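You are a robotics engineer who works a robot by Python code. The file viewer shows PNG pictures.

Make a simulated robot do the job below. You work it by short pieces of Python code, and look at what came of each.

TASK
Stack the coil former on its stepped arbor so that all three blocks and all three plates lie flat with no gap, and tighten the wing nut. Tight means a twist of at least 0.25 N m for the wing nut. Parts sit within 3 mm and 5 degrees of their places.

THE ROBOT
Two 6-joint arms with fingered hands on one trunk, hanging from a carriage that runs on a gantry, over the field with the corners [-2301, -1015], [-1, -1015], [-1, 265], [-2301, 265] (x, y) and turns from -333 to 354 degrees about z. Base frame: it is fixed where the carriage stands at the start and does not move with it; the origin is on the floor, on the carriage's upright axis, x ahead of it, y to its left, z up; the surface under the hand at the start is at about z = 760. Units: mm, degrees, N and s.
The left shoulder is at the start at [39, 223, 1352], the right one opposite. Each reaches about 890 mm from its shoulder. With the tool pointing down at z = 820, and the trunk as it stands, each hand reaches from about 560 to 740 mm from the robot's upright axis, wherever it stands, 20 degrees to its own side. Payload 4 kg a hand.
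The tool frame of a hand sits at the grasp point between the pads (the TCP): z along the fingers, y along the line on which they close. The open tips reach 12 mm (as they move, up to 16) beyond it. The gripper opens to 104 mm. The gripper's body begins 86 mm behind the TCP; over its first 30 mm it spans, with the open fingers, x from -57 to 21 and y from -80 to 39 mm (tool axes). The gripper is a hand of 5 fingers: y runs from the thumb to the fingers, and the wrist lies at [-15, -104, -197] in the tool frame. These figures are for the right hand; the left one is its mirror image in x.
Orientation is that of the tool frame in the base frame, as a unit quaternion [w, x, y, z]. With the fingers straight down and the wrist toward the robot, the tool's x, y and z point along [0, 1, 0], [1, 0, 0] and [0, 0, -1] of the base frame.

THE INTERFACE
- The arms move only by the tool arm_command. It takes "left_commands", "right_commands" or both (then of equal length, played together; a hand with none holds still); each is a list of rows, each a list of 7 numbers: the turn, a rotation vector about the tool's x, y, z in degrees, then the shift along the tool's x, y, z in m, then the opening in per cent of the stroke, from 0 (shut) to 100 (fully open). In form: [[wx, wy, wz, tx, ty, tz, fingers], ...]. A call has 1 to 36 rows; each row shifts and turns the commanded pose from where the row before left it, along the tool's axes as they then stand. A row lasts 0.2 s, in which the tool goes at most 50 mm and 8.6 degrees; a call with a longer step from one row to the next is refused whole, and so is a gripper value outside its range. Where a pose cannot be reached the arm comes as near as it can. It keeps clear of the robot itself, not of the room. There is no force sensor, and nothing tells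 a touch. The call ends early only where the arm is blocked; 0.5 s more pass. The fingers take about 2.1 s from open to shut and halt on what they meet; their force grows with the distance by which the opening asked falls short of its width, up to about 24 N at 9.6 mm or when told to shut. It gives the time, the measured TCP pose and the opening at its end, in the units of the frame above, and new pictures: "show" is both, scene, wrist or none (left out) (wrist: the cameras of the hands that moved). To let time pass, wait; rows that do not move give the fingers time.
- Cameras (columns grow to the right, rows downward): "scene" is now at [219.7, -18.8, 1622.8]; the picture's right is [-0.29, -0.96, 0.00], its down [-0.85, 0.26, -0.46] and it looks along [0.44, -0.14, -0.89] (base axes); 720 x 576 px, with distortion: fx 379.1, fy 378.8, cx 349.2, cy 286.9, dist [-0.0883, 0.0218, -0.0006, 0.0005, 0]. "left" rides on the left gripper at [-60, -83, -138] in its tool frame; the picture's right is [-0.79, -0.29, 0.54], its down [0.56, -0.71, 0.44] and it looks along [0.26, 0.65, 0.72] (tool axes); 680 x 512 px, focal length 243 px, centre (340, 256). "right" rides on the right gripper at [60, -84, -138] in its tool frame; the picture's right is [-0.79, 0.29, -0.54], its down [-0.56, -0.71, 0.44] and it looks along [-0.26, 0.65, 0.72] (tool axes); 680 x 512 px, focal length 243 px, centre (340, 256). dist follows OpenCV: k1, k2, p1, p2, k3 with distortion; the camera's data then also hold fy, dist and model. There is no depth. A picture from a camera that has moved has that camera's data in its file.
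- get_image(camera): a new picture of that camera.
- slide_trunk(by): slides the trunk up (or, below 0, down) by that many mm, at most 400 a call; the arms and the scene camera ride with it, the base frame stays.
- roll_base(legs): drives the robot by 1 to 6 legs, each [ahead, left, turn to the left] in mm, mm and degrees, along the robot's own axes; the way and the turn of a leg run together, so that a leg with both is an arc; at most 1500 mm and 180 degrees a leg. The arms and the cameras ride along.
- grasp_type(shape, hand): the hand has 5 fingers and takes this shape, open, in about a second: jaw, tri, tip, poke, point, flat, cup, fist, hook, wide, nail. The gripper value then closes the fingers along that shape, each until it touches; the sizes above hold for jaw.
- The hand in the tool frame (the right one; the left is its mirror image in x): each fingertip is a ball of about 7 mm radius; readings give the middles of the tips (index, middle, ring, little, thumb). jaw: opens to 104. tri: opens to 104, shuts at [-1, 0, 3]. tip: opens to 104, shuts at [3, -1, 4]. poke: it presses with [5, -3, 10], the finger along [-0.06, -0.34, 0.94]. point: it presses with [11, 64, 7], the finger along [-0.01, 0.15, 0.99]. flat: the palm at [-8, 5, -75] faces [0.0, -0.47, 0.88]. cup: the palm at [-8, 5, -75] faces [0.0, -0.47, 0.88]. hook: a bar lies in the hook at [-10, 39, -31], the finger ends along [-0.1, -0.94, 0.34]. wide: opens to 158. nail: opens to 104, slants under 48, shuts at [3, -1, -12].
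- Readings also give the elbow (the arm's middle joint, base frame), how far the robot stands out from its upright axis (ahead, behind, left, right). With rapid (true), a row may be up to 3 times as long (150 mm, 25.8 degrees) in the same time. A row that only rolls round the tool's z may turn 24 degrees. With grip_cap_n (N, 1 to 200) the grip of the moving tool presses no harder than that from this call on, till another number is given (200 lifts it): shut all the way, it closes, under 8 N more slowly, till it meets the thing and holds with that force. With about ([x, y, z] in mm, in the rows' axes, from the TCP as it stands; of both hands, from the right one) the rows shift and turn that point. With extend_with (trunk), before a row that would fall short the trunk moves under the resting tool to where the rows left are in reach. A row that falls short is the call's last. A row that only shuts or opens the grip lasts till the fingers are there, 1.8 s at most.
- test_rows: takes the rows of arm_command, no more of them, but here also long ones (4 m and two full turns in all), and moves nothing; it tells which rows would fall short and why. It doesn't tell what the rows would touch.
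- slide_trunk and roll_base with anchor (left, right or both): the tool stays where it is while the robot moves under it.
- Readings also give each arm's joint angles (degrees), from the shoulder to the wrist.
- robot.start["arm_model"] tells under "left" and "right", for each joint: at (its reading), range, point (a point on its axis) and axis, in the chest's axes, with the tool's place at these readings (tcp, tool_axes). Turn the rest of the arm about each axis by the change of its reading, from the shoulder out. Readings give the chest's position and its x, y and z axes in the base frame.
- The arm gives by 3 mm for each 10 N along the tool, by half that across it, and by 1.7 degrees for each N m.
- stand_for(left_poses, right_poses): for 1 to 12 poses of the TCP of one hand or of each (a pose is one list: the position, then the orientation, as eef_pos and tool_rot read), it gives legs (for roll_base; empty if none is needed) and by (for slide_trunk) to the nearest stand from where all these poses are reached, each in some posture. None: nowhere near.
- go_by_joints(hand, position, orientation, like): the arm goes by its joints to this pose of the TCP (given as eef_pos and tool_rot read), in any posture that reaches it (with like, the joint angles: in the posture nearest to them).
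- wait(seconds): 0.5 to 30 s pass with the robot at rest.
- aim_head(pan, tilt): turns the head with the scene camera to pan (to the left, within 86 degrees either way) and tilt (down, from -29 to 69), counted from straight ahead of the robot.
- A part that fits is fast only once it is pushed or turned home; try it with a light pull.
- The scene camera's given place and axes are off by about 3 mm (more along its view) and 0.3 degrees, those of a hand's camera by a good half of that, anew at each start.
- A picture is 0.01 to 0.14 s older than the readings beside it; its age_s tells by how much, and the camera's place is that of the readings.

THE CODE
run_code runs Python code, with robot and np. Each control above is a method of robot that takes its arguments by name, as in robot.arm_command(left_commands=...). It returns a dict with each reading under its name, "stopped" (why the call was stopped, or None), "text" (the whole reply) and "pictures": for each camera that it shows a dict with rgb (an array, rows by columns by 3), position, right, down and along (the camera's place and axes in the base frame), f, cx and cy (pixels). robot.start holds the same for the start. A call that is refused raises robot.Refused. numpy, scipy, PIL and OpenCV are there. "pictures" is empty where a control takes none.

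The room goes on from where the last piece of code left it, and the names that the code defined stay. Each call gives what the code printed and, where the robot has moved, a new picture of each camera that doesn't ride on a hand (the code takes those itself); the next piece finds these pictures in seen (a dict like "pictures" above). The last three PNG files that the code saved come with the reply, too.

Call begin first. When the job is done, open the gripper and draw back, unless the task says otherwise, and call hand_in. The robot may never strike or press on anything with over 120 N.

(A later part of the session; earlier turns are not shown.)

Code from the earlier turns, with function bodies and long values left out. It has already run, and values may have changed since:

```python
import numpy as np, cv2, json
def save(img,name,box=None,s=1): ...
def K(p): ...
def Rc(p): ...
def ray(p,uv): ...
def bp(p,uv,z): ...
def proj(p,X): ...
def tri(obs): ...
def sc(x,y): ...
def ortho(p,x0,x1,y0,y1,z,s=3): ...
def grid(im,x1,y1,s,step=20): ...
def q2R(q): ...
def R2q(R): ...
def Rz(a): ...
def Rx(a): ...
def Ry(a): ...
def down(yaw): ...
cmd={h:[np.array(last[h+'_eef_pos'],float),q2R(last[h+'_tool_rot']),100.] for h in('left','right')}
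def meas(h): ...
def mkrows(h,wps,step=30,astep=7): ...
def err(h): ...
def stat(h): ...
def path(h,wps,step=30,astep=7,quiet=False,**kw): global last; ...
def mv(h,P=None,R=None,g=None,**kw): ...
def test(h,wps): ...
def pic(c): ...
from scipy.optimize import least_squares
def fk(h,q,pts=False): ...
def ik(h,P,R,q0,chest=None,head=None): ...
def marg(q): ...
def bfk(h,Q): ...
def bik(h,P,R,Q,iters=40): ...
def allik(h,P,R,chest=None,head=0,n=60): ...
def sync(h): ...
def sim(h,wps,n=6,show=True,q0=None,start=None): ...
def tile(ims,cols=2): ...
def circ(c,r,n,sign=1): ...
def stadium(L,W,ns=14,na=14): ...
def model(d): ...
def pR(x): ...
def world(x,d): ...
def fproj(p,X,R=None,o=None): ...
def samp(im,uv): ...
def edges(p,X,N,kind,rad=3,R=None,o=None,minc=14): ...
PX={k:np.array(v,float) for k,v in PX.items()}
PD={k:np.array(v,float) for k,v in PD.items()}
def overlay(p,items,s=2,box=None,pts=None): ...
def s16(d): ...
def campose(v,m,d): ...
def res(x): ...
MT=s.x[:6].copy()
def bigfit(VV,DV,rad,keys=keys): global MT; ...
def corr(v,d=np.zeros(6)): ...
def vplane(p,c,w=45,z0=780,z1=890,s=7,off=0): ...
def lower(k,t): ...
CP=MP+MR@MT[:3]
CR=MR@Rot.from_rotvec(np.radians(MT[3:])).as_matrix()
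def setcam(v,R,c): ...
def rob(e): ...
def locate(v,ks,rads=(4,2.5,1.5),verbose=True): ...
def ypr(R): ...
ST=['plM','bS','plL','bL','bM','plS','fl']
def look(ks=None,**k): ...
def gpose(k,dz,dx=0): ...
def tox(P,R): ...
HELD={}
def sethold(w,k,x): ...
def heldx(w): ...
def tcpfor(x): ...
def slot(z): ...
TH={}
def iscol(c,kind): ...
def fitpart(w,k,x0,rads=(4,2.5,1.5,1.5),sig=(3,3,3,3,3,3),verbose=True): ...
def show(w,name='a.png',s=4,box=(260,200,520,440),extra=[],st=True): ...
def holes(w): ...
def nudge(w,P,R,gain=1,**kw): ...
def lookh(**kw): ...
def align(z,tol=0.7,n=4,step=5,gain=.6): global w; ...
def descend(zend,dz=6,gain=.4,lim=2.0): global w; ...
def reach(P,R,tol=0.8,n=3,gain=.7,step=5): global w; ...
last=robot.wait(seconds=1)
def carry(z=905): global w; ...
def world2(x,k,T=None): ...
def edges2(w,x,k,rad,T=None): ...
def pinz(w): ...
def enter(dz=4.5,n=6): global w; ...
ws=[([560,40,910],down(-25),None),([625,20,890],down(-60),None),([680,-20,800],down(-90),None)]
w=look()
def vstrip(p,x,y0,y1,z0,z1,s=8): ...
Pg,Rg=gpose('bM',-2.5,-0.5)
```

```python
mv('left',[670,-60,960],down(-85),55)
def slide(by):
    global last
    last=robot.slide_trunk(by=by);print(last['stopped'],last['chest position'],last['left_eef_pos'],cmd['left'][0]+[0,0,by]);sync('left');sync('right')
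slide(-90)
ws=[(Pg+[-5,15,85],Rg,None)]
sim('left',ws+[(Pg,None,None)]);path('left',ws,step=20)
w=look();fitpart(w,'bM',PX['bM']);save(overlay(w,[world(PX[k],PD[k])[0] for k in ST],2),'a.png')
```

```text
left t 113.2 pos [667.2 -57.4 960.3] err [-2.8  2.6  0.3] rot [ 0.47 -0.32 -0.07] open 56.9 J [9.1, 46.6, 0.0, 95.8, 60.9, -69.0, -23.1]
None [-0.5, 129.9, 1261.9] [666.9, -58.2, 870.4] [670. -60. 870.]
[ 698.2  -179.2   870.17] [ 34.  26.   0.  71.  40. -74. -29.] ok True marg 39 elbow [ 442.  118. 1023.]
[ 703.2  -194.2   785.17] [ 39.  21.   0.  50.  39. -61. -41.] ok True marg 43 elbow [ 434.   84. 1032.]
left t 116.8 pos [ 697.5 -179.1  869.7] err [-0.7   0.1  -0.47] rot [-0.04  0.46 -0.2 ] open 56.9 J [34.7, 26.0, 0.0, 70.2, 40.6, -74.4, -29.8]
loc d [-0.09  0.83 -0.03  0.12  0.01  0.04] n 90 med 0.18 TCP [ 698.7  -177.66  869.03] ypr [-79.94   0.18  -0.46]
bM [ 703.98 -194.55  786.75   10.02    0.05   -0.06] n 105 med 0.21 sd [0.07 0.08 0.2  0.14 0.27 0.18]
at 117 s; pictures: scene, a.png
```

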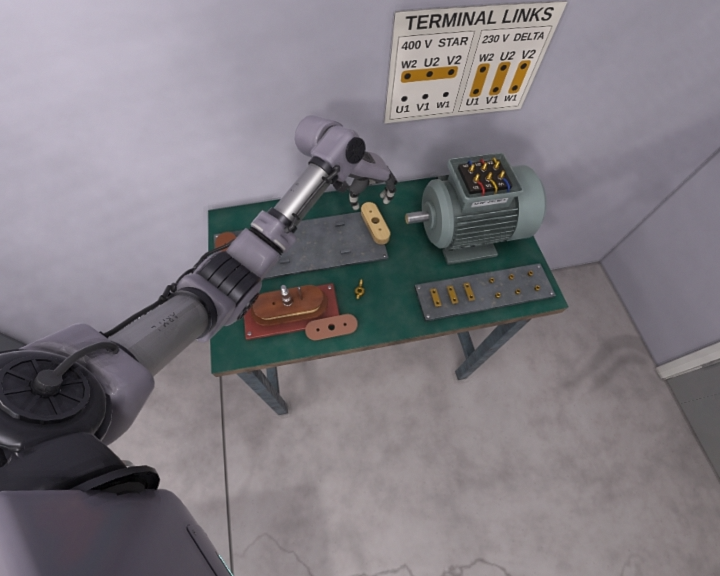

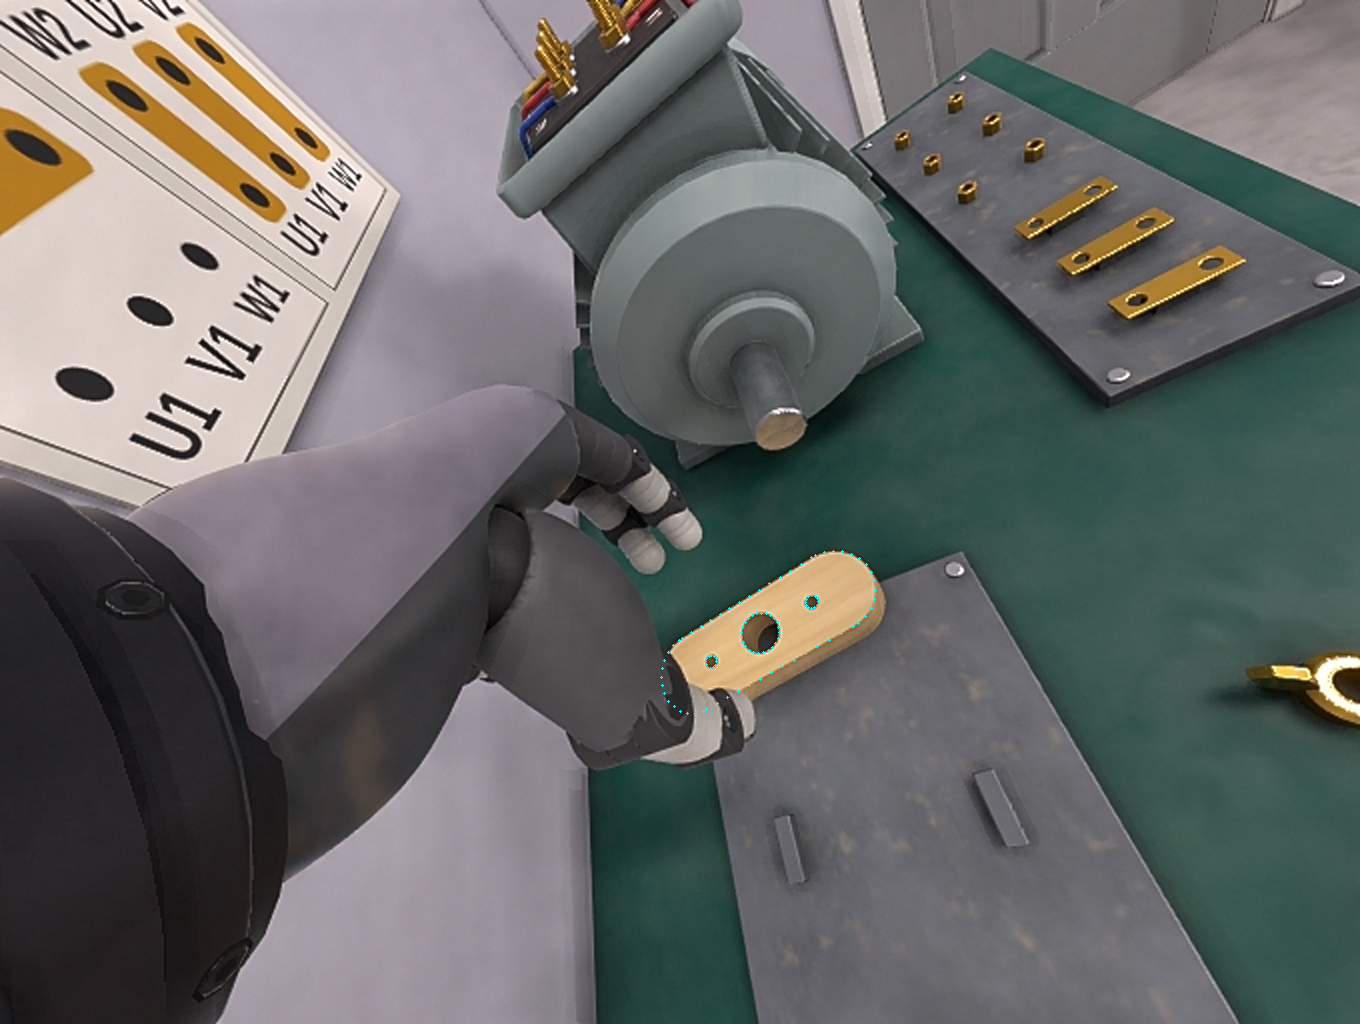

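```python
PX['bM']=np.array([703.9,-194.4,787.2,10.05,0,0]);Pg,Rg=gpose('bM',-2.8,-0.5)
reach(Pg+[0,0,35],Rg,tol=2,step=15,gain=1);reach(Pg+[0,0,12],Rg,tol=1.5,step=10);reach(Pg,Rg,tol=1)
stat('left');show(w)
```

```text
loc d [-0.36  0.54 -0.08  0.07  0.04  0.  ] n 74 med 0.2 TCP [ 704.14 -193.73  821.41] ypr [-79.99  -0.07  -0.  ]
loc d [ 0.18  1.66 -0.3   0.2  -0.01  0.08] n 69 med 0.24 TCP [ 702.54 -194.49  818.62] ypr [-79.9    0.06   0.21]
loc d [-0.83  1.01 -0.34  0.11  0.1   0.01] n 68 med 0.23 TCP [ 703.9  -194.36  796.48] ypr [-80.02  -0.03   0.08]
loc d [ 0.25  0.22  0.27  0.01 -0.04  0.01] n 66 med 0.25 TCP [ 702.37 -194.7   783.87] ypr [-79.88  -0.21   0.09]
loc d [ 0.32  0.79  0.62  0.03 -0.07  0.04] n 67 med 0.31 TCP [ 704.27 -196.15  784.44] ypr [-79.94  -0.15   0.11]
loc d [-0.56  1.07 -0.06  0.09  0.05  0.01] n 66 med 0.32 TCP [ 703.07 -194.87  785.06] ypr [-79.88   0.09  -0.23]
left t 122.0 pos [ 702.2 -196.2  785.2] err [-0.37 -0.64  0.48] rot [-0.16  0.21 -0.19] open 56.9 J [39.4, 21.2, 0.0, 49.1, 39.6, -60.9, -40.9]
at 122 s; pictures: scene, a.png
```

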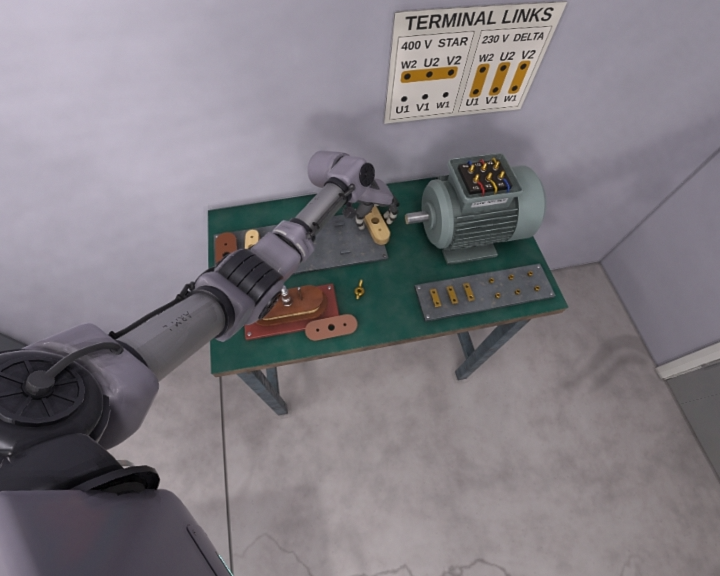

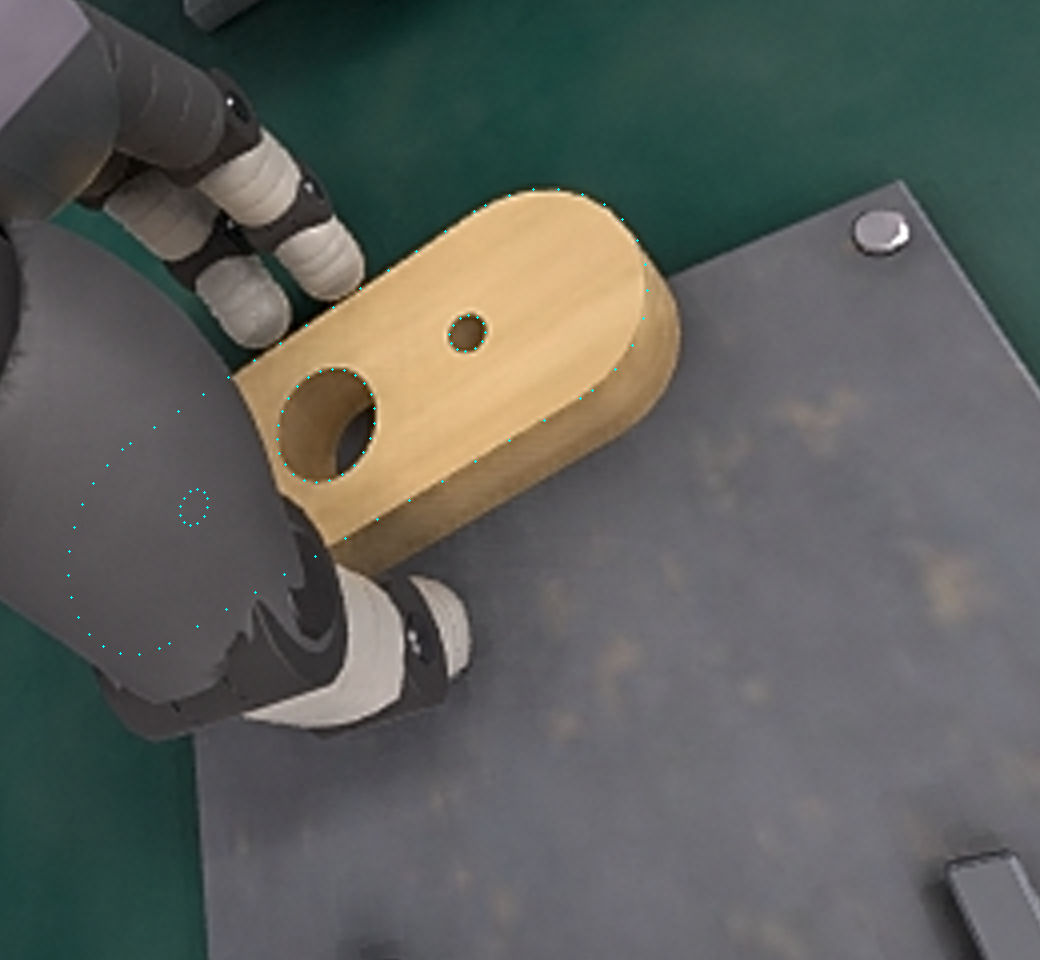

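```python
ST.remove('bM')
def grip(cap,k):
    global last,w
    mv('left',g=0,grip_cap_n=cap,quiet=True);last=robot.wait(seconds=1.5);print(last['left_opening'],last['left_fingertips'])
    w=look(verbose=False);x=fitpart(w,k,PX[k]);sethold(w,k,x)
grip(16,'bM')
mv('left',cmd['left'][0]+[0,4,25],step=8);w=lookh();show(w)
if abs(HELD['p'][2])<5 and last['left_opening']>28:
    path('left',[([675,-100,860],down(-82),None)],step=20);slide(90);w=lookh()
```

```text
34.7 [[-7.3, 23.0, 4.0], [9.7, 24.0, 3.6], [26.9, -4.7, -66.1], [42.7, -7.2, -71.0], [0.1, -25.6, 3.3]]
no edges
bM [ 703.85 -193.84  787.13    9.82   -1.03    0.35] n 75 med 0.38 sd [0.06 0.09 0.14 0.17 0.24 0.15]
 in hand [ 1.58 -1.16 -1.96] 
left t 126.6 pos [ 703.8 -192.8  809.5] err [ 1.23 -1.24 -0.22] rot [-0.16  0.21 -0.19] open 34.7 J [37.9, 22.5, 0.0, 55.5, 39.3, -65.0, -37.5]
no edges
bM [ 705.42 -191.14  812.69    9.99   -0.9     0.33] inhand [ 1.46 -1.33 -2.19] [90.01 -1.08  0.34] cmd-seen [-1.64  1.15 -0.79]
left t 128.2 pos [675.6 -99.2 859.7] err [ 0.6  0.8 -0.3] rot [-0.11 -0.12  0.02] open 34.7 J [17.2, 37.4, 0.0, 88.6, 52.1, -72.0, -24.3]
None [-1.4, 130.0, 1351.3] [676.9, -100.0, 950.0] [ 675. -100.  950.]
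bM [677.54 -97.09 951.55   8.29  -1.23   0.28] inhand [ 1.46 -1.37 -2.03] [90.29 -1.32  0.19] cmd-seen [ 0.62 -1.35  0.48]
at 130 s; pictures: scene, a.png
```

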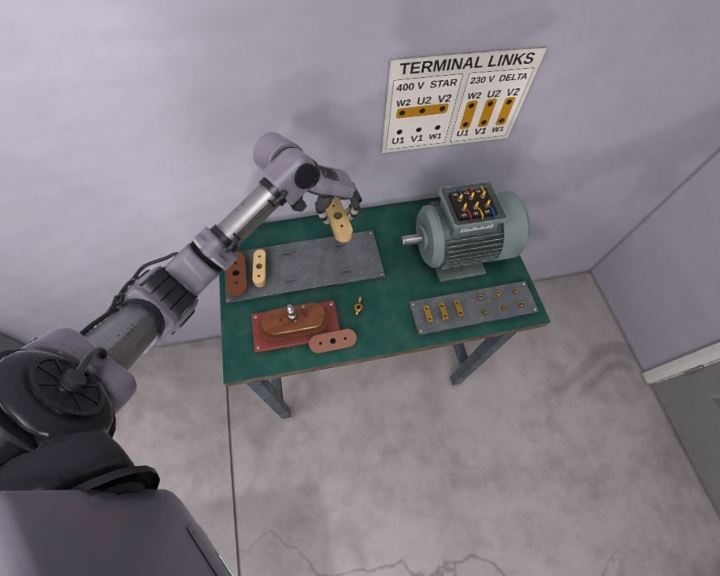

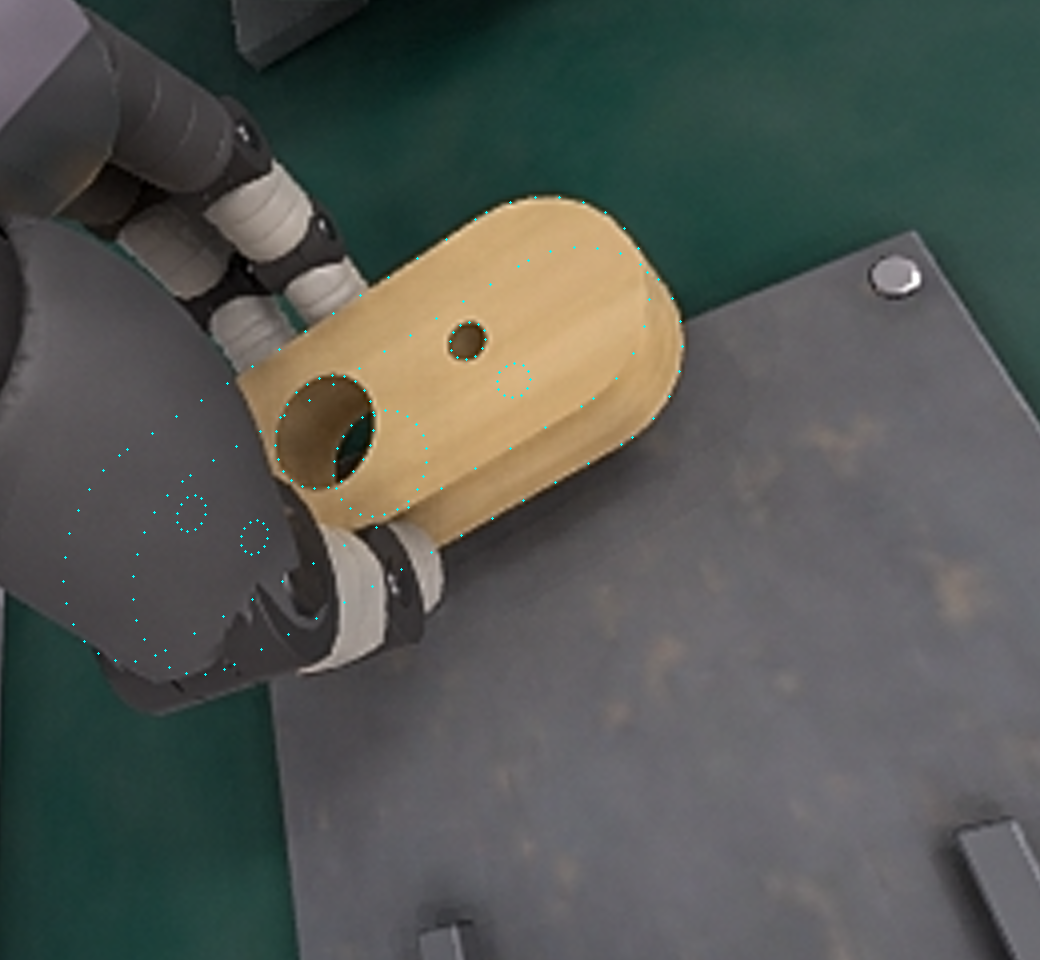

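```python
PLACED={'bL','plL'}
def locate(v,ks,rads=(4,2.5,1.5),verbose=True):
    d=np.zeros(6)
    for rad in rads:
        R,c=campose(v,MT,d);E=[];vv=setcam(v,R,c)
        for k in ks:
            if k in PLACED: X=world2(PX[k],k)[0];ok,u,n=edges2(vv,PX[k],k,rad);m=len(X)//2;ok[56:m]=False
            else: X,N=world(PX[k],PD[k]);ok,u,n=edges(vv,X,N,k[0],rad)
            if ok.sum()>8:E.append((X[ok],u[ok],n[ok]))
        if not E: print('no edges');break
        X,u,n=[np.vstack(a) for a in zip(*E)]
        s=least_squares(lambda d:np.r_[d/np.r_[[.6]*3,[.12]*3],rob(((fproj(v,X,*campose(v,MT,d))-u)*n).sum(1)/.5)*.6],d);d=s.x
    w=setcam(v,*campose(v,MT,d));w['R']=Rc(w)@CR.T;w['P']=w['position']-w['R']@CP
    if verbose and E:print('loc d',d,'n',len(X),'med',np.median(np.abs(s.fun[6:])).round(2),'TCP',w['P'],'ypr',ypr(w['R']))
    return w
P1,R1=tcpfor(slot(915))
ws=[([620,-10,925],down(-60),None),([560,30,920],down(-25),None),(P1,R1,None)]
path('left',ws,step=20,astep=5);w=lookh();holes(w)
look(['fl','plS']);look(['fl','plL']);look()
align(902,n=1,gain=1);align(892,n=1,gain=.8);print(align(886,tol=.6));show(w)
```

```text
left t 133.9 pos [509.2  40.3 914.3] err [-2.47  1.11  1.29] rot [-0.14  0.2   0.13] open 34.8 J [-16.7, 10.3, 0.0, 123.9, -22.1, -88.1, 60.8]
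bM [509.89  41.3  916.64  89.76   0.35  -0.05] inhand [ 1.69 -1.16 -1.62] [89.85 -1.03 -0.07] cmd-seen [ 0.63 -0.38 -2.05]
  underside z 897.0  centre err [-0.4   0.48] pin err [-0.57  0.48] tilt [ 0.35 -0.05]
loc d [ 0.54  0.19 -0.63  0.06 -0.11  0.01] n 119 med 0.22 TCP [511.17  39.51 915.33] ypr [-0.15  0.03 -1.37]
loc d [ 0.21  0.21 -0.1   0.03 -0.03 -0.01] n 44 med 0.4 TCP [510.68  39.44 915.72] ypr [-0.16  0.11 -1.39]
loc d [ 0.44  0.2  -0.88  0.05 -0.12  0.06] n 145 med 0.22 TCP [511.04  39.56 915.08] ypr [-0.09  0.02 -1.38]
bM [510.73  41.05 900.89  89.56  -0.02  -0.46] inhand [ 1.69 -1.17 -1.61] [89.75 -0.91 -0.19] cmd-seen [ 0.18 -0.72 -0.96]
  underside z 881.3  centre err [0.59 0.35] pin err [0.31 0.36] tilt [-0.02 -0.46]
bM [510.92  40.34 891.84  90.1   -0.11   0.28] inhand [ 1.69 -1.15 -1.58] [89.73 -0.91 -0.2 ] cmd-seen [-0.32 -0.3  -0.82]
  underside z 872.2  centre err [ 0.52 -0.32] pin err [ 0.52 -0.32] tilt [-0.11  0.28]
bM [509.9   39.99 885.11  90.1   -0.11   0.29] inhand [ 1.68 -1.19 -1.59] [89.78 -0.91 -0.27] cmd-seen [0.29 0.26 0.09]
  underside z 865.5  centre err [-0.49 -0.68] pin err [-0.49 -0.68] tilt [-0.11  0.29]
bM [510.12  40.67 886.4   90.1    0.45   0.04] inhand [ 1.69 -1.14 -1.58] [89.77 -0.93 -0.06] cmd-seen [ 0.35  0.02 -0.34]
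  underside z 866.8  centre err [-0.2  -0.18] pin err [-0.19 -0.18] tilt [0.45 0.04]
True
at 137 s; pictures: scene, a.png
```

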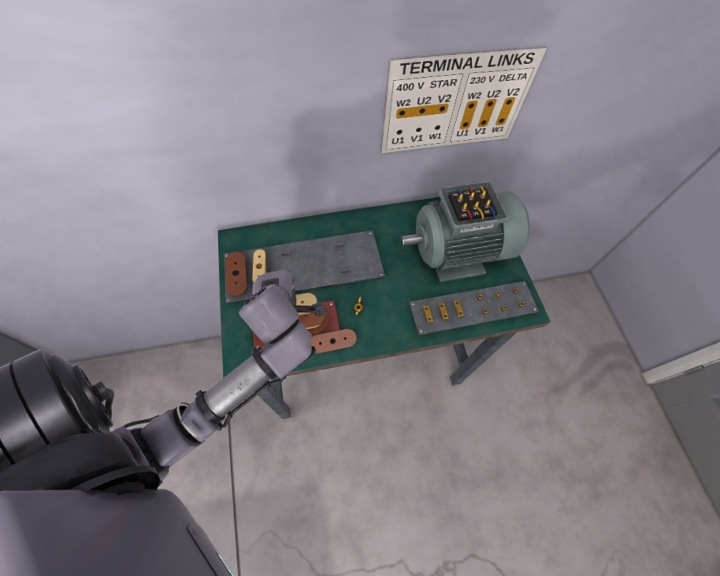

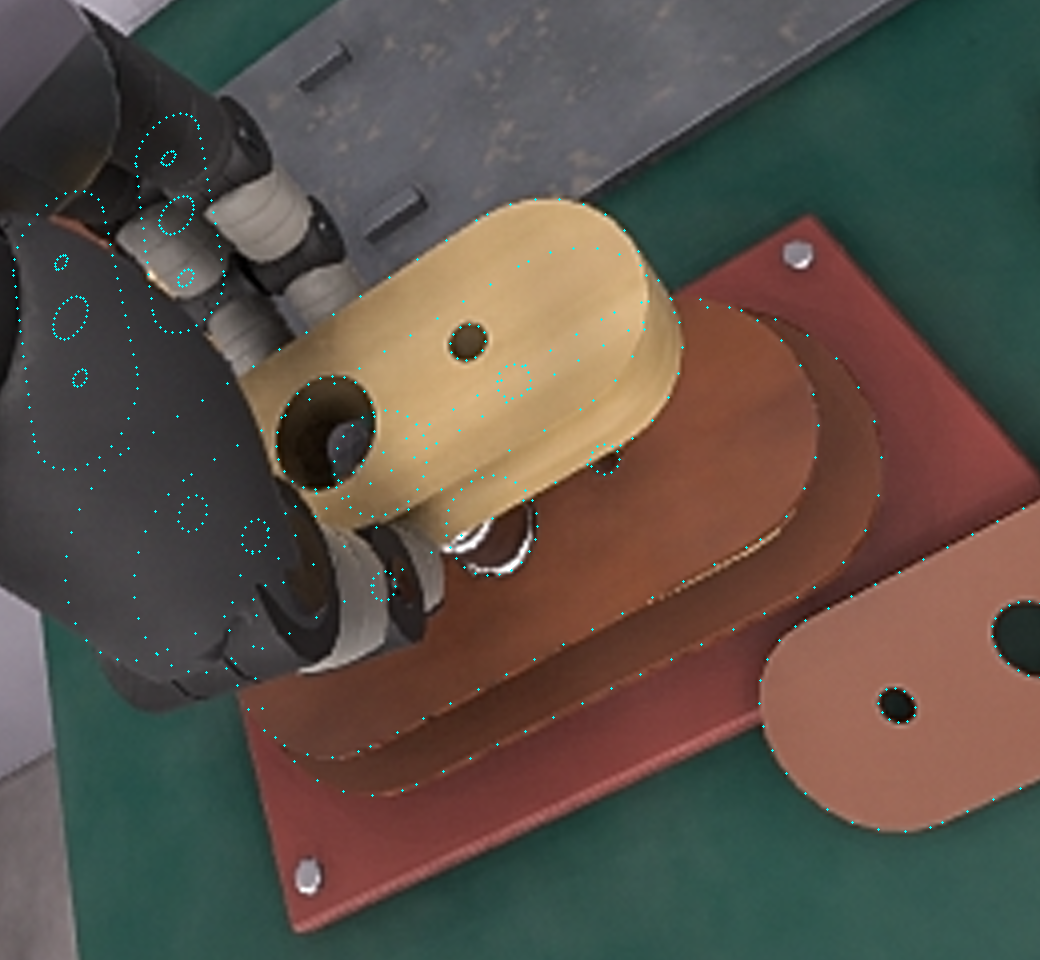

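```python
if enter():
    if descend(842,dz=6): print(descend(833.4,dz=3))
show(w,st=False)
```

```text
underside z 866.8  centre err [-0.2  -0.18] pin err [-0.19 -0.18] tilt [0.45 0.04]
bM [511.17  40.53 882.27  90.01   1.78   0.35] inhand [ 1.91 -1.26 -1.77] [89.71  0.36  0.23] cmd-seen [-0.69  0.52 -0.52]
  underside z 862.7  centre err [ 0.76 -0.78] pin err [ 0.71 -0.77] tilt [1.78 0.35]
  pin end z 863.6
bM [509.75  40.55 882.39  89.84   0.64  -0.1 ] inhand [ 1.73 -1.21 -1.7 ] [89.58 -0.79 -0.13] cmd-seen [ 0.29  0.86 -0.72]
  underside z 862.8  centre err [-0.52 -0.37] pin err [-0.65 -0.37] tilt [ 0.64 -0.1 ]
  pin end z 863.1
bM [510.79  41.43 880.66  89.91   0.61   0.01] inhand [ 1.72 -1.32 -1.79] [89.66 -0.87 -0.1 ] cmd-seen [-0.4   0.22 -0.39]
  underside z 861.1  centre err [0.48 0.53] pin err [0.39 0.53] tilt [0.61 0.01]
  pin end z 861.4
bM [510.35  41.3  874.78  89.95   0.13  -0.08] inhand [ 1.73 -1.22 -1.71] [89.63 -0.82 -0.01] cmd-seen [-0.07  0.06 -0.6 ]
  underside z 855.2  centre err [0.08 0.55] pin err [0.   0.55] tilt [ 0.13 -0.08]
bM [510.4   40.94 869.42  89.85   0.14  -0.3 ] inhand [ 1.72 -1.25 -1.66] [89.59 -0.77 -0.29] cmd-seen [-0.16  0.18 -1.28]
  underside z 849.8  centre err [0.2  0.19] pin err [0.07 0.19] tilt [ 0.14 -0.3 ]
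bM [510.55  41.02 862.92  89.72   0.59  -0.25] inhand [ 1.8  -1.13 -1.31] [89.39 -0.26 -0.36] cmd-seen [-0.22  0.08 -1.15]
  underside z 843.3  centre err [0.33 0.11] pin err [0.13 0.12] tilt [ 0.59 -0.25]
bM [509.84  40.45 857.    91.18   0.13   0.45] inhand [ 1.14 -1.21 -1.32] [90.91 -0.8   0.04] cmd-seen [ 0.31 -0.13 -1.22]
  underside z 837.4  centre err [-0.61 -0.3 ] pin err [-0.05 -0.29] tilt [0.13 0.45]
bM [510.6   41.11 851.26  90.03   0.63   0.42] inhand [ 1.6  -0.88 -0.84] [89.77  0.26  0.24] cmd-seen [ 0.06 -0.26 -1.96]
  underside z 831.7  centre err [0.15 0.19] pin err [0.12 0.19] tilt [0.63 0.42]
bM [510.44  41.24 844.26  90.01   1.02  -0.49] inhand [ 1.54 -0.79 -0.7 ] [89.71  0.49 -0.34] cmd-seen [ 0.18 -0.6  -1.12]
  underside z 824.7  centre err [0.31 0.19] pin err [0.26 0.19] tilt [ 1.02 -0.49]
bM [510.59  40.89 842.16  90.07   0.05   0.28] inhand [ 1.65 -1.02 -0.86] [89.85  0.05  0.03] cmd-seen [-0.25 -0.36 -1.13]
  underside z 822.6  centre err [0.19 0.17] pin err [0.18 0.17] tilt [0.05 0.28]
bM [510.49  40.76 838.89  90.39  -0.52   0.72] inhand [ 1.56 -0.95 -0.93] [90.11 -0.48  0.49] cmd-seen [-0.19 -0.4  -0.78]
  underside z 819.3  centre err [-0.06  0.24] pin err [0.09 0.24] tilt [-0.52  0.72]
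bM [511.    40.64 836.13  89.35  -0.69   0.24] inhand [ 1.6  -0.46 -0.47] [89.57 -0.7   0.47] cmd-seen [-0.29 -0.26 -1.47]
  underside z 816.5  centre err [0.62 0.18] pin err [0.23 0.18] tilt [-0.69  0.24]
bM [510.54  40.71 833.55  89.73   0.7   -0.37] inhand [ 1.67 -0.77 -0.52] [89.88  0.61 -0.12] cmd-seen [-0.42 -0.23 -1.56]
  underside z 814.0  centre err [ 0.37 -0.23] pin err [ 0.18 -0.23] tilt [ 0.7  -0.37]
True
at 147 s; pictures: scene, a.png
```

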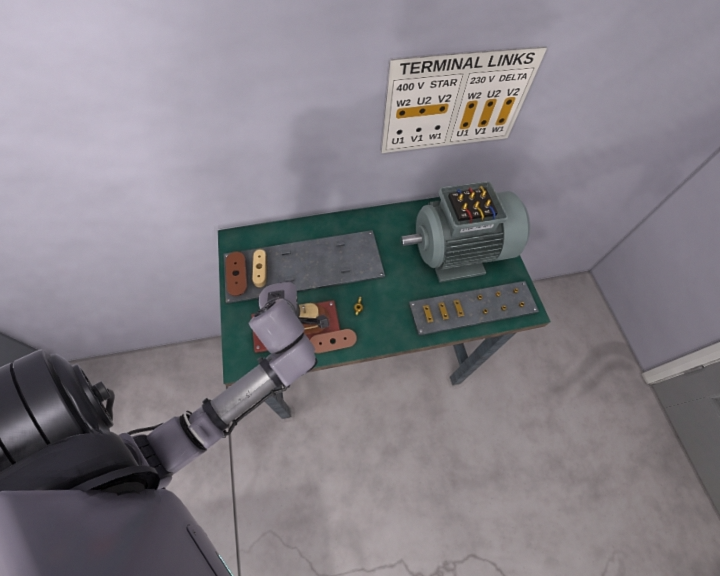

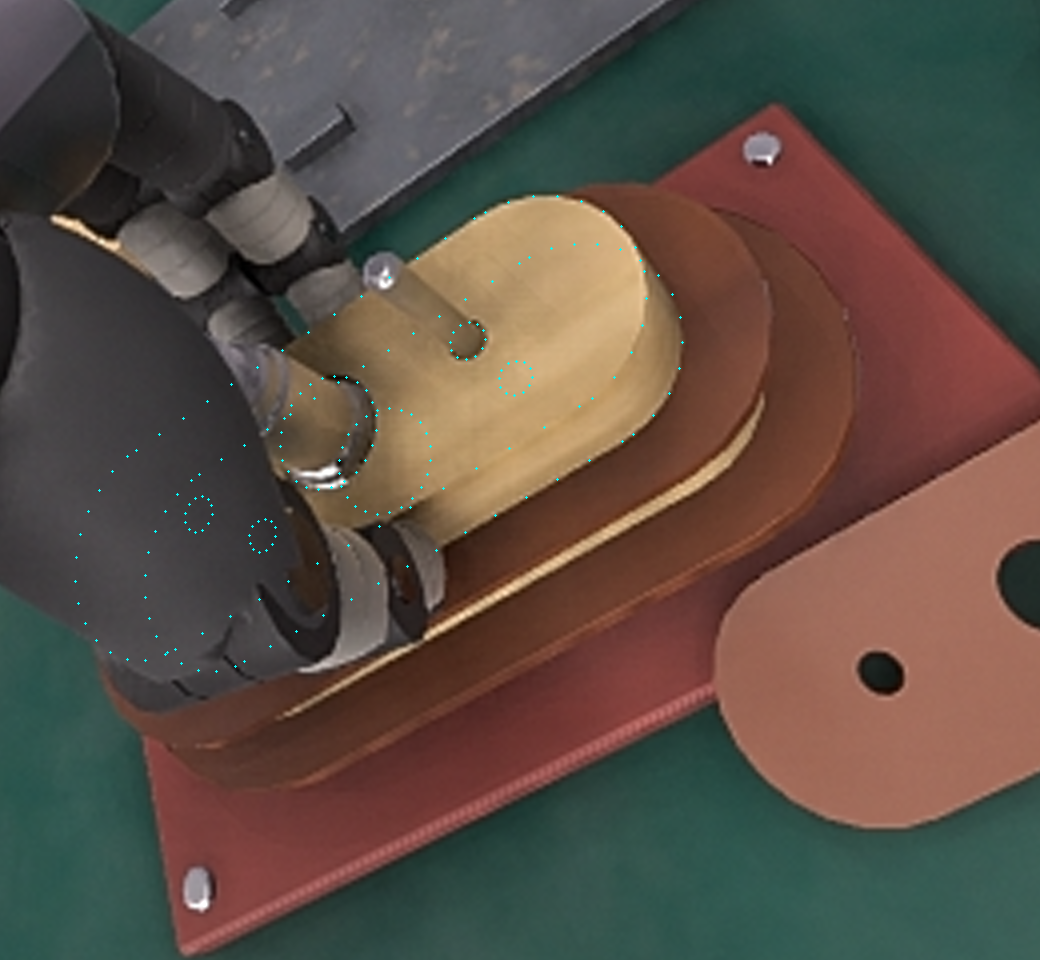

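```python
mv('left',g=56);w=look();PX['bM']=fitpart(w,'bM',slot(833.3))
mv('left',cmd['left'][0]*[1,1,0]+[0,0,905],step=15);w=look();fitpart(w,'bM',PX['bM'])
PLACED.add('bM');ST.append('bM')
Pg,Rg=gpose('plM',1.4,-0.5);Pg+=[0,1.8,0]
ws=[([560,50,910],down(-25),None),([630,80,890],down(-60),None),([675,120,850],down(-85),None),(Pg+[0,0,50],Rg,None)]
sim('left',ws+[(Pg,None,None)]);test('left',ws+[(Pg,None,None)])
```

```text
left t 148.6 pos [511.5  40.3 832.9] err [0.6  1.5  1.42] rot [ 0.29  0.37 -0.32] open 58.5 J [-17.8, 7.1, 0.0, 109.4, -26.5, -74.2, 65.2]
loc d [ 0.91  0.25 -0.08 -0.01 -0.13  0.04] n 152 med 0.24 TCP [511.42  38.95 833.07] ypr [-0.2  -0.22 -0.06]
bM [510.62  40.8  832.98  88.88   1.15  -0.36] n 64 med 0.41 sd [0.09 0.04 0.17 0.16 0.25 0.15]
left t 150.1 pos [510.2  41.4 906.2] err [-0.7  2.6  1.2] rot [-0.12  0.29  0.01] open 58.6 J [-16.4, 9.2, 0.0, 122.1, -23.6, -87.0, 60.3]
loc d [ 0.37  0.08  0.29  0.02 -0.1   0.01] n 160 med 0.23 TCP [511.46  39.95 905.41] ypr [ 0.05 -0.16 -0.48]
bM [510.3   40.64 834.21  89.69  -0.46   0.38] n 86 med 0.35 sd [0.08 0.05 0.2  0.12 0.28 0.18]
[560.  50. 910.] [-25.  36.   0. 123.   2. -71.  57.] ok True marg 21 elbow [ 335.  393. 1085.]
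[630.  80. 890.] [-39.  69.   0. 108.  32. -25.  39.] ok True marg 22 elbow [ 456.  426. 1238.]
[675. 120. 850.] [-23.  66.   0.  88.  97. -36. -48.] ok True marg 27 elbow [ 465.  399. 1213.]
[678.44 176.25 830.3 ] [-25.  68.   0.  78. 115. -40. -72.] ok True marg 41 elbow [ 468.  402. 1222.]
[678.44 176.25 780.3 ] [-14.  57.   0.  67. 104. -48. -76.] ok True marg 43 elbow [ 446.  376. 1160.]
every row is in reach
left fingertips at the last pose, as now bent (base frame): [[668.0, 141.0, 776.0], [687.0, 141.0, 777.0], [703.0, 184.0, 835.0], [719.0, 187.0, 842.0], [677.0, 214.0, 777.0]]
at 150 s; pictures: scene
```

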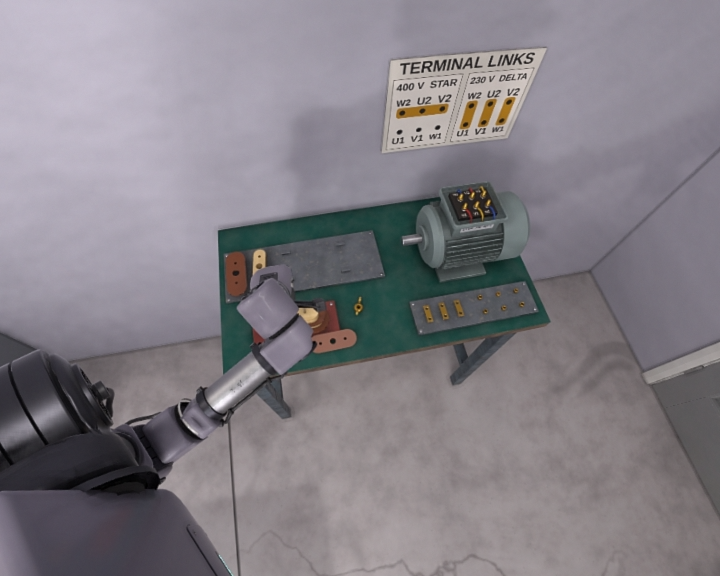

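```python
ws=[([560,35,910],down(-25),None),([625,10,890],down(-60),None),([680,40,850],down(-90),None),(Pg+[0,0,45],Rg,None)]
path('left',ws,step=25,astep=6)
w=look();fitpart(w,'plM',PX['plM']);fitpart(w,'bS',PX['bS']);print(PX['plM'],PX['bS'])
save(overlay(w,[world(PX[k],PD[k])[0] for k in ST],2),'a.png')
```

```text
left t 154.9 pos [677.5 176.6 826.7] err [-0.94  0.35  1.4 ] rot [-0.11  0.    0.18] open 58.6 J [-25.2, 67.4, 0.0, 77.1, 115.2, -40.3, -72.4]
loc d [-0.3  -0.89 -0.13 -0.1  -0.02 -0.13] n 246 med 0.27 TCP [678.09 175.7  826.49] ypr [-90.18  -0.11  -0.12]
plM [678.94 174.63 779.19   0.52  -0.98   0.36] n 77 med 0.27 sd [0.05 0.09 0.2  0.18 0.32 0.27]
bS [683.28 111.19 785.58  -6.43   0.32  -0.08] n 90 med 0.26 sd [0.07 0.17 0.23 0.19 0.23 0.19]
[678.94 174.45 778.9   -0.29  -0.72   0.75] [683.09 111.88 786.73  -6.26  -0.02   0.59]
at 155 s; pictures: scene, a.png
```

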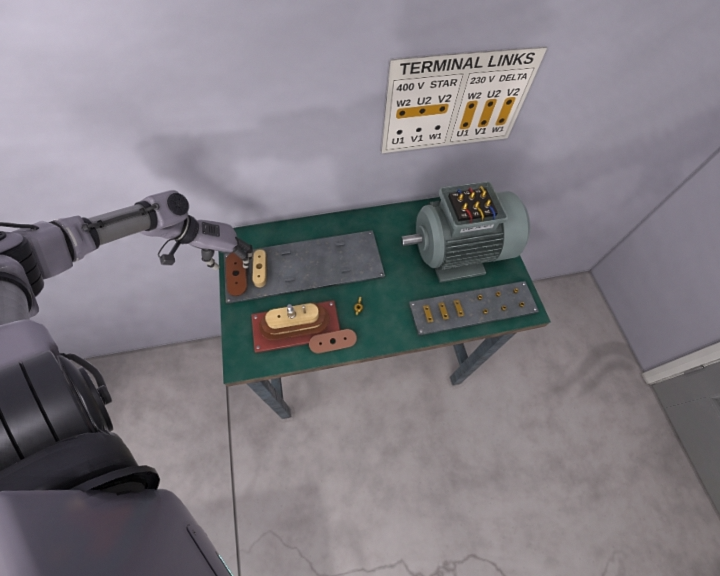

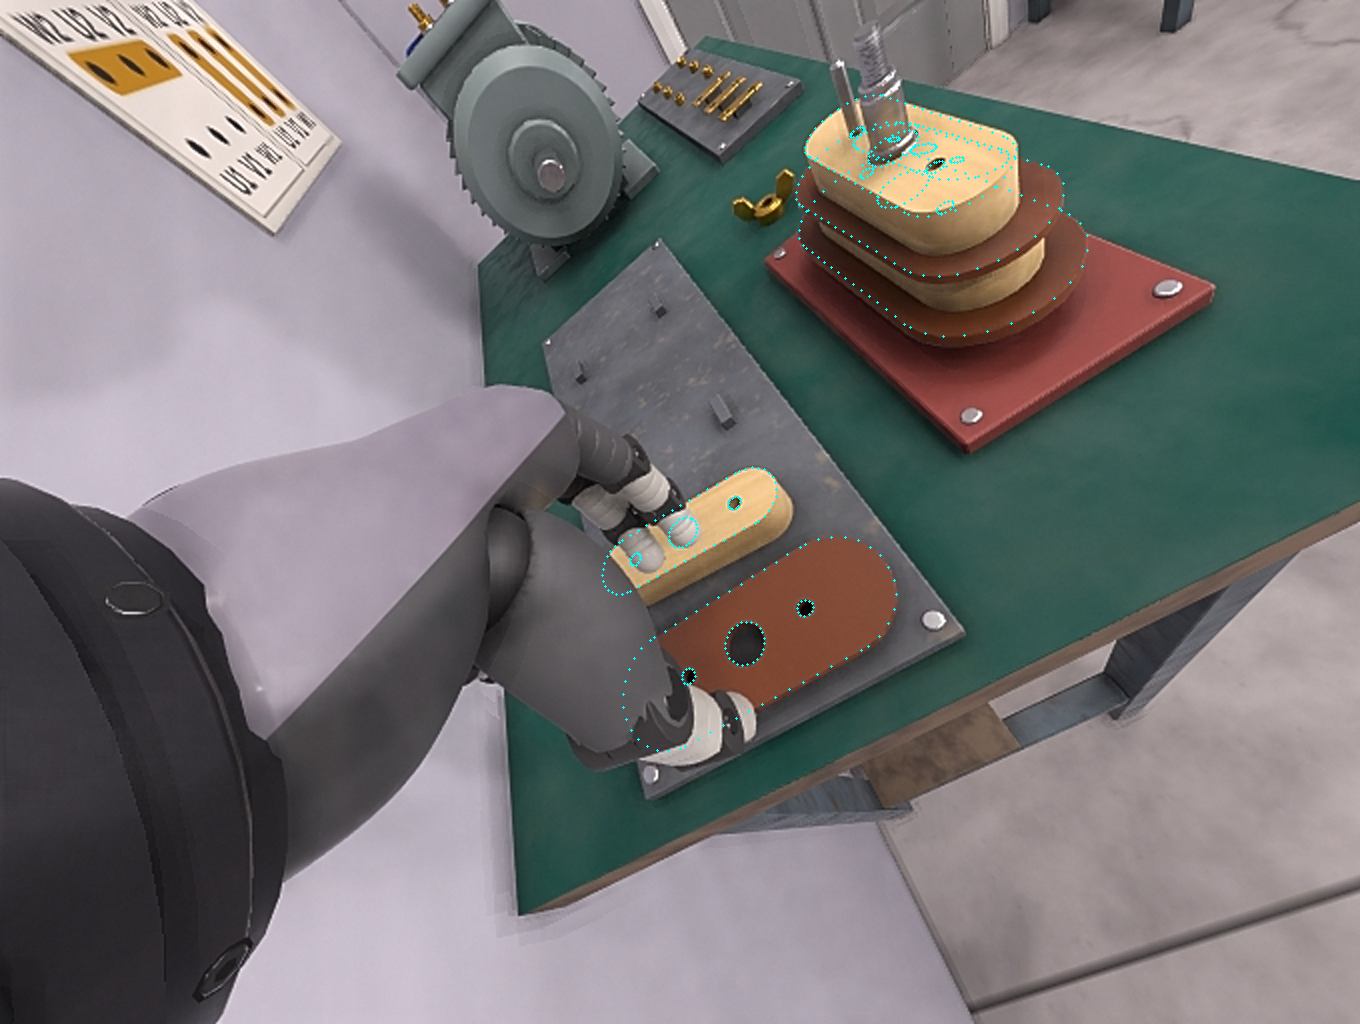

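```python
PX['plM']=np.array([678.95,174.55,779.0,0.1,0,0]);Pg,Rg=gpose('plM',1.4,-0.5);Pg+=[0,1.5,0]
reach(Pg+[0,0,22],Rg,tol=1.5,step=10,gain=1);reach(Pg+[0,0,10],Rg,tol=1);reach(Pg+[0,0,4],Rg,tol=1,step=3);reach(Pg,Rg,step=2)
print(Pg,last['left_fingertips']);fitpart(w,'bS',PX['bS']);fitpart(w,'plM',PX['plM']);show(w)
```

```text
loc d [-0.62 -1.16 -0.77  0.08 -0.08 -0.15] n 194 med 0.25 TCP [677.6  175.47 802.31] ypr [-90.13   0.02  -0.18]
loc d [ 0.26 -0.79  0.39 -0.05 -0.11 -0.05] n 202 med 0.25 TCP [677.22 175.47 789.71] ypr [-90.16  -0.05  -0.23]
loc d [-0.66 -1.38 -0.41  0.01 -0.06 -0.11] n 190 med 0.25 TCP [678.78 176.38 791.09] ypr [-89.64  -0.11   0.24]
loc d [-0.1  -1.8   0.26 -0.07 -0.09 -0.12] n 186 med 0.25 TCP [679.02 175.65 787.24] ypr [-90.33  -0.19   0.11]
loc d [-0.7  -2.04  1.09 -0.19  0.03 -0.11] n 200 med 0.25 TCP [678.74 176.12 786.22] ypr [-89.85  -0.98   0.28]
loc d [ 0.76 -1.37 -0.22  0.03 -0.14 -0.08] n 191 med 0.26 TCP [679.09 175.89 786.77] ypr [-90.2  -0.4   0.2]
loc d [ 0.24 -0.8   0.57 -0.05  0.03 -0.17] n 191 med 0.43 TCP [680.15 175.95 784.31] ypr [-89.96  -1.31   0.38]
loc d [-0.03 -1.12 -0.19 -0.01  0.02 -0.16] n 187 med 0.4 TCP [680.62 174.76 785.32] ypr [-90.24  -1.17  -0.01]
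loc d [ 0.06 -0.36 -0.46  0.03 -0.06 -0.05] n 94 med 0.39 TCP [682.66 173.81 779.81] ypr [-89.88   0.04  -0.05]
[678.45 176.05 780.4 ] [[-7.2, 31.7, 3.3], [9.8, 34.4, 3.5], [26.1, -7.0, -54.9], [41.9, -8.7, -61.7], [0.3, -37.3, 3.6]]
bS [683.51 112.42 787.43  -4.35  -0.91   0.92] n 25 med 0.89 sd [0.14 0.48 0.44 0.59 0.46 0.43]
plM [679.75 177.84 778.76   2.49  -2.98   0.97] n 62 med 0.51 sd [0.08 0.13 0.23 0.25 0.34 0.25]
at 163 s; pictures: scene, a.png
```

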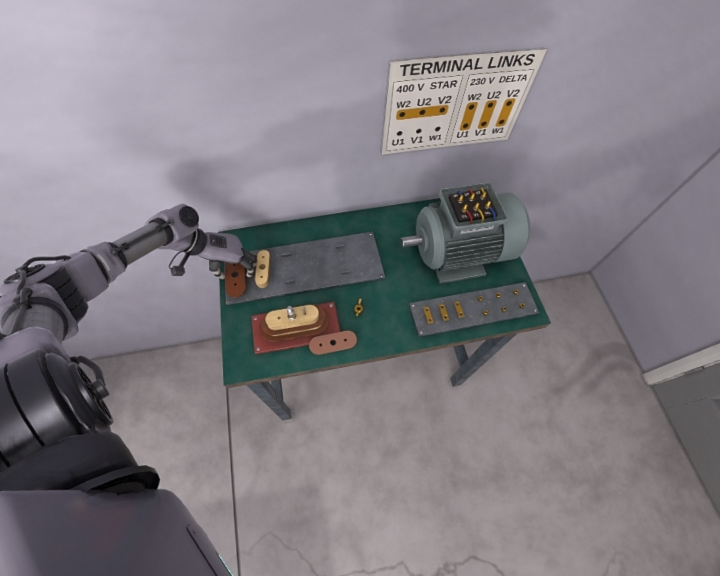

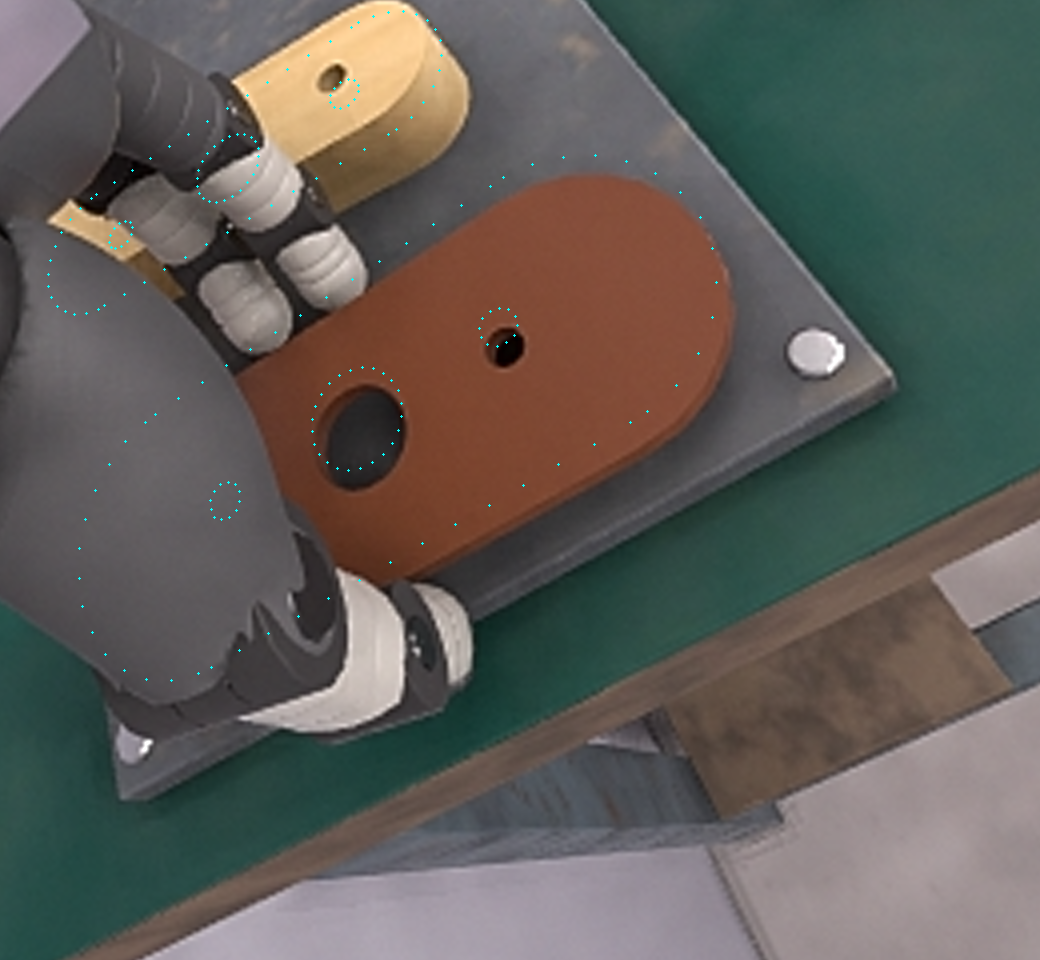

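```python
stat('left');print(cmd['left'][0])
P=cmd['left'][0].copy();P[2]=782;mv('left',P,step=5)
ST=[k for k in ST if k not in('plM','bS')]
w=look()
def refit(w,k,x0,flat=True):
    x=np.array(x0,float)
    for r in((9,6,4),(4,2.5,1.5,1.5)): x=fitpart(w,k,x,rads=r,sig=(8,8,.3,8,.2,.2) if flat else (4,)*6)
    return x
PX['plM']=refit(w,'plM',[679.7,178,779,2,0,0]);PX['bS']=refit(w,'bS',[683.5,105,787,-4,0,0])
show(w,extra=[world(PX[k],PD[k])[0] for k in('plM','bS')],box=(260,170,520,440));print(last['left_fingertips'],last['chest position'])
```

```text
left t 162.6 pos [683.3 174.8 778.8] err [ 7.03 -3.69 15.36] rot [-3.15 -0.42 -0.77] open 55.3 J [-13.7, 56.1, 0.0, 66.3, 104.2, -47.6, -76.3]
[676.27 178.49 763.44]
left t 163.9 pos [675.7 178.3 783.9] err [-0.57 -0.19  1.9 ] rot [-0.18  0.15  0.03] open 59.7 J [-16.5, 57.4, 0.0, 70.9, 100.1, -46.1, -69.3]
loc d [-0.32 -0.38 -0.29  0.04  0.01 -0.06] n 73 med 0.32 TCP [675.4  177.52 783.91] ypr [-89.17   2.82  -0.63]
plM [679.66 177.93 778.78  -0.74  -0.06   0.04] n 67 med 0.36 sd [0.04 0.06 0.09 0.1  0.08 0.08]
plM [679.69 177.91 778.69  -0.68  -0.11   0.08] n 63 med 0.33 sd [0.04 0.06 0.09 0.1  0.08 0.08]
bS [683.91 104.47 786.82  -9.32   0.04   0.05] n 54 med 0.25 sd [0.05 0.12 0.1  0.14 0.07 0.08]
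bS [683.95 104.3  786.68  -9.42   0.08   0.1 ] n 51 med 0.16 sd [0.05 0.12 0.1  0.14 0.07 0.08]
[[-9.3, 35.9, 3.6], [10.0, 39.6, 5.4], [26.1, -7.0, -54.9], [41.9, -8.7, -61.7], [0.3, -37.3, 3.6]] [-0.8, 129.9, 1351.4]
at 164 s; pictures: scene, a.png
```

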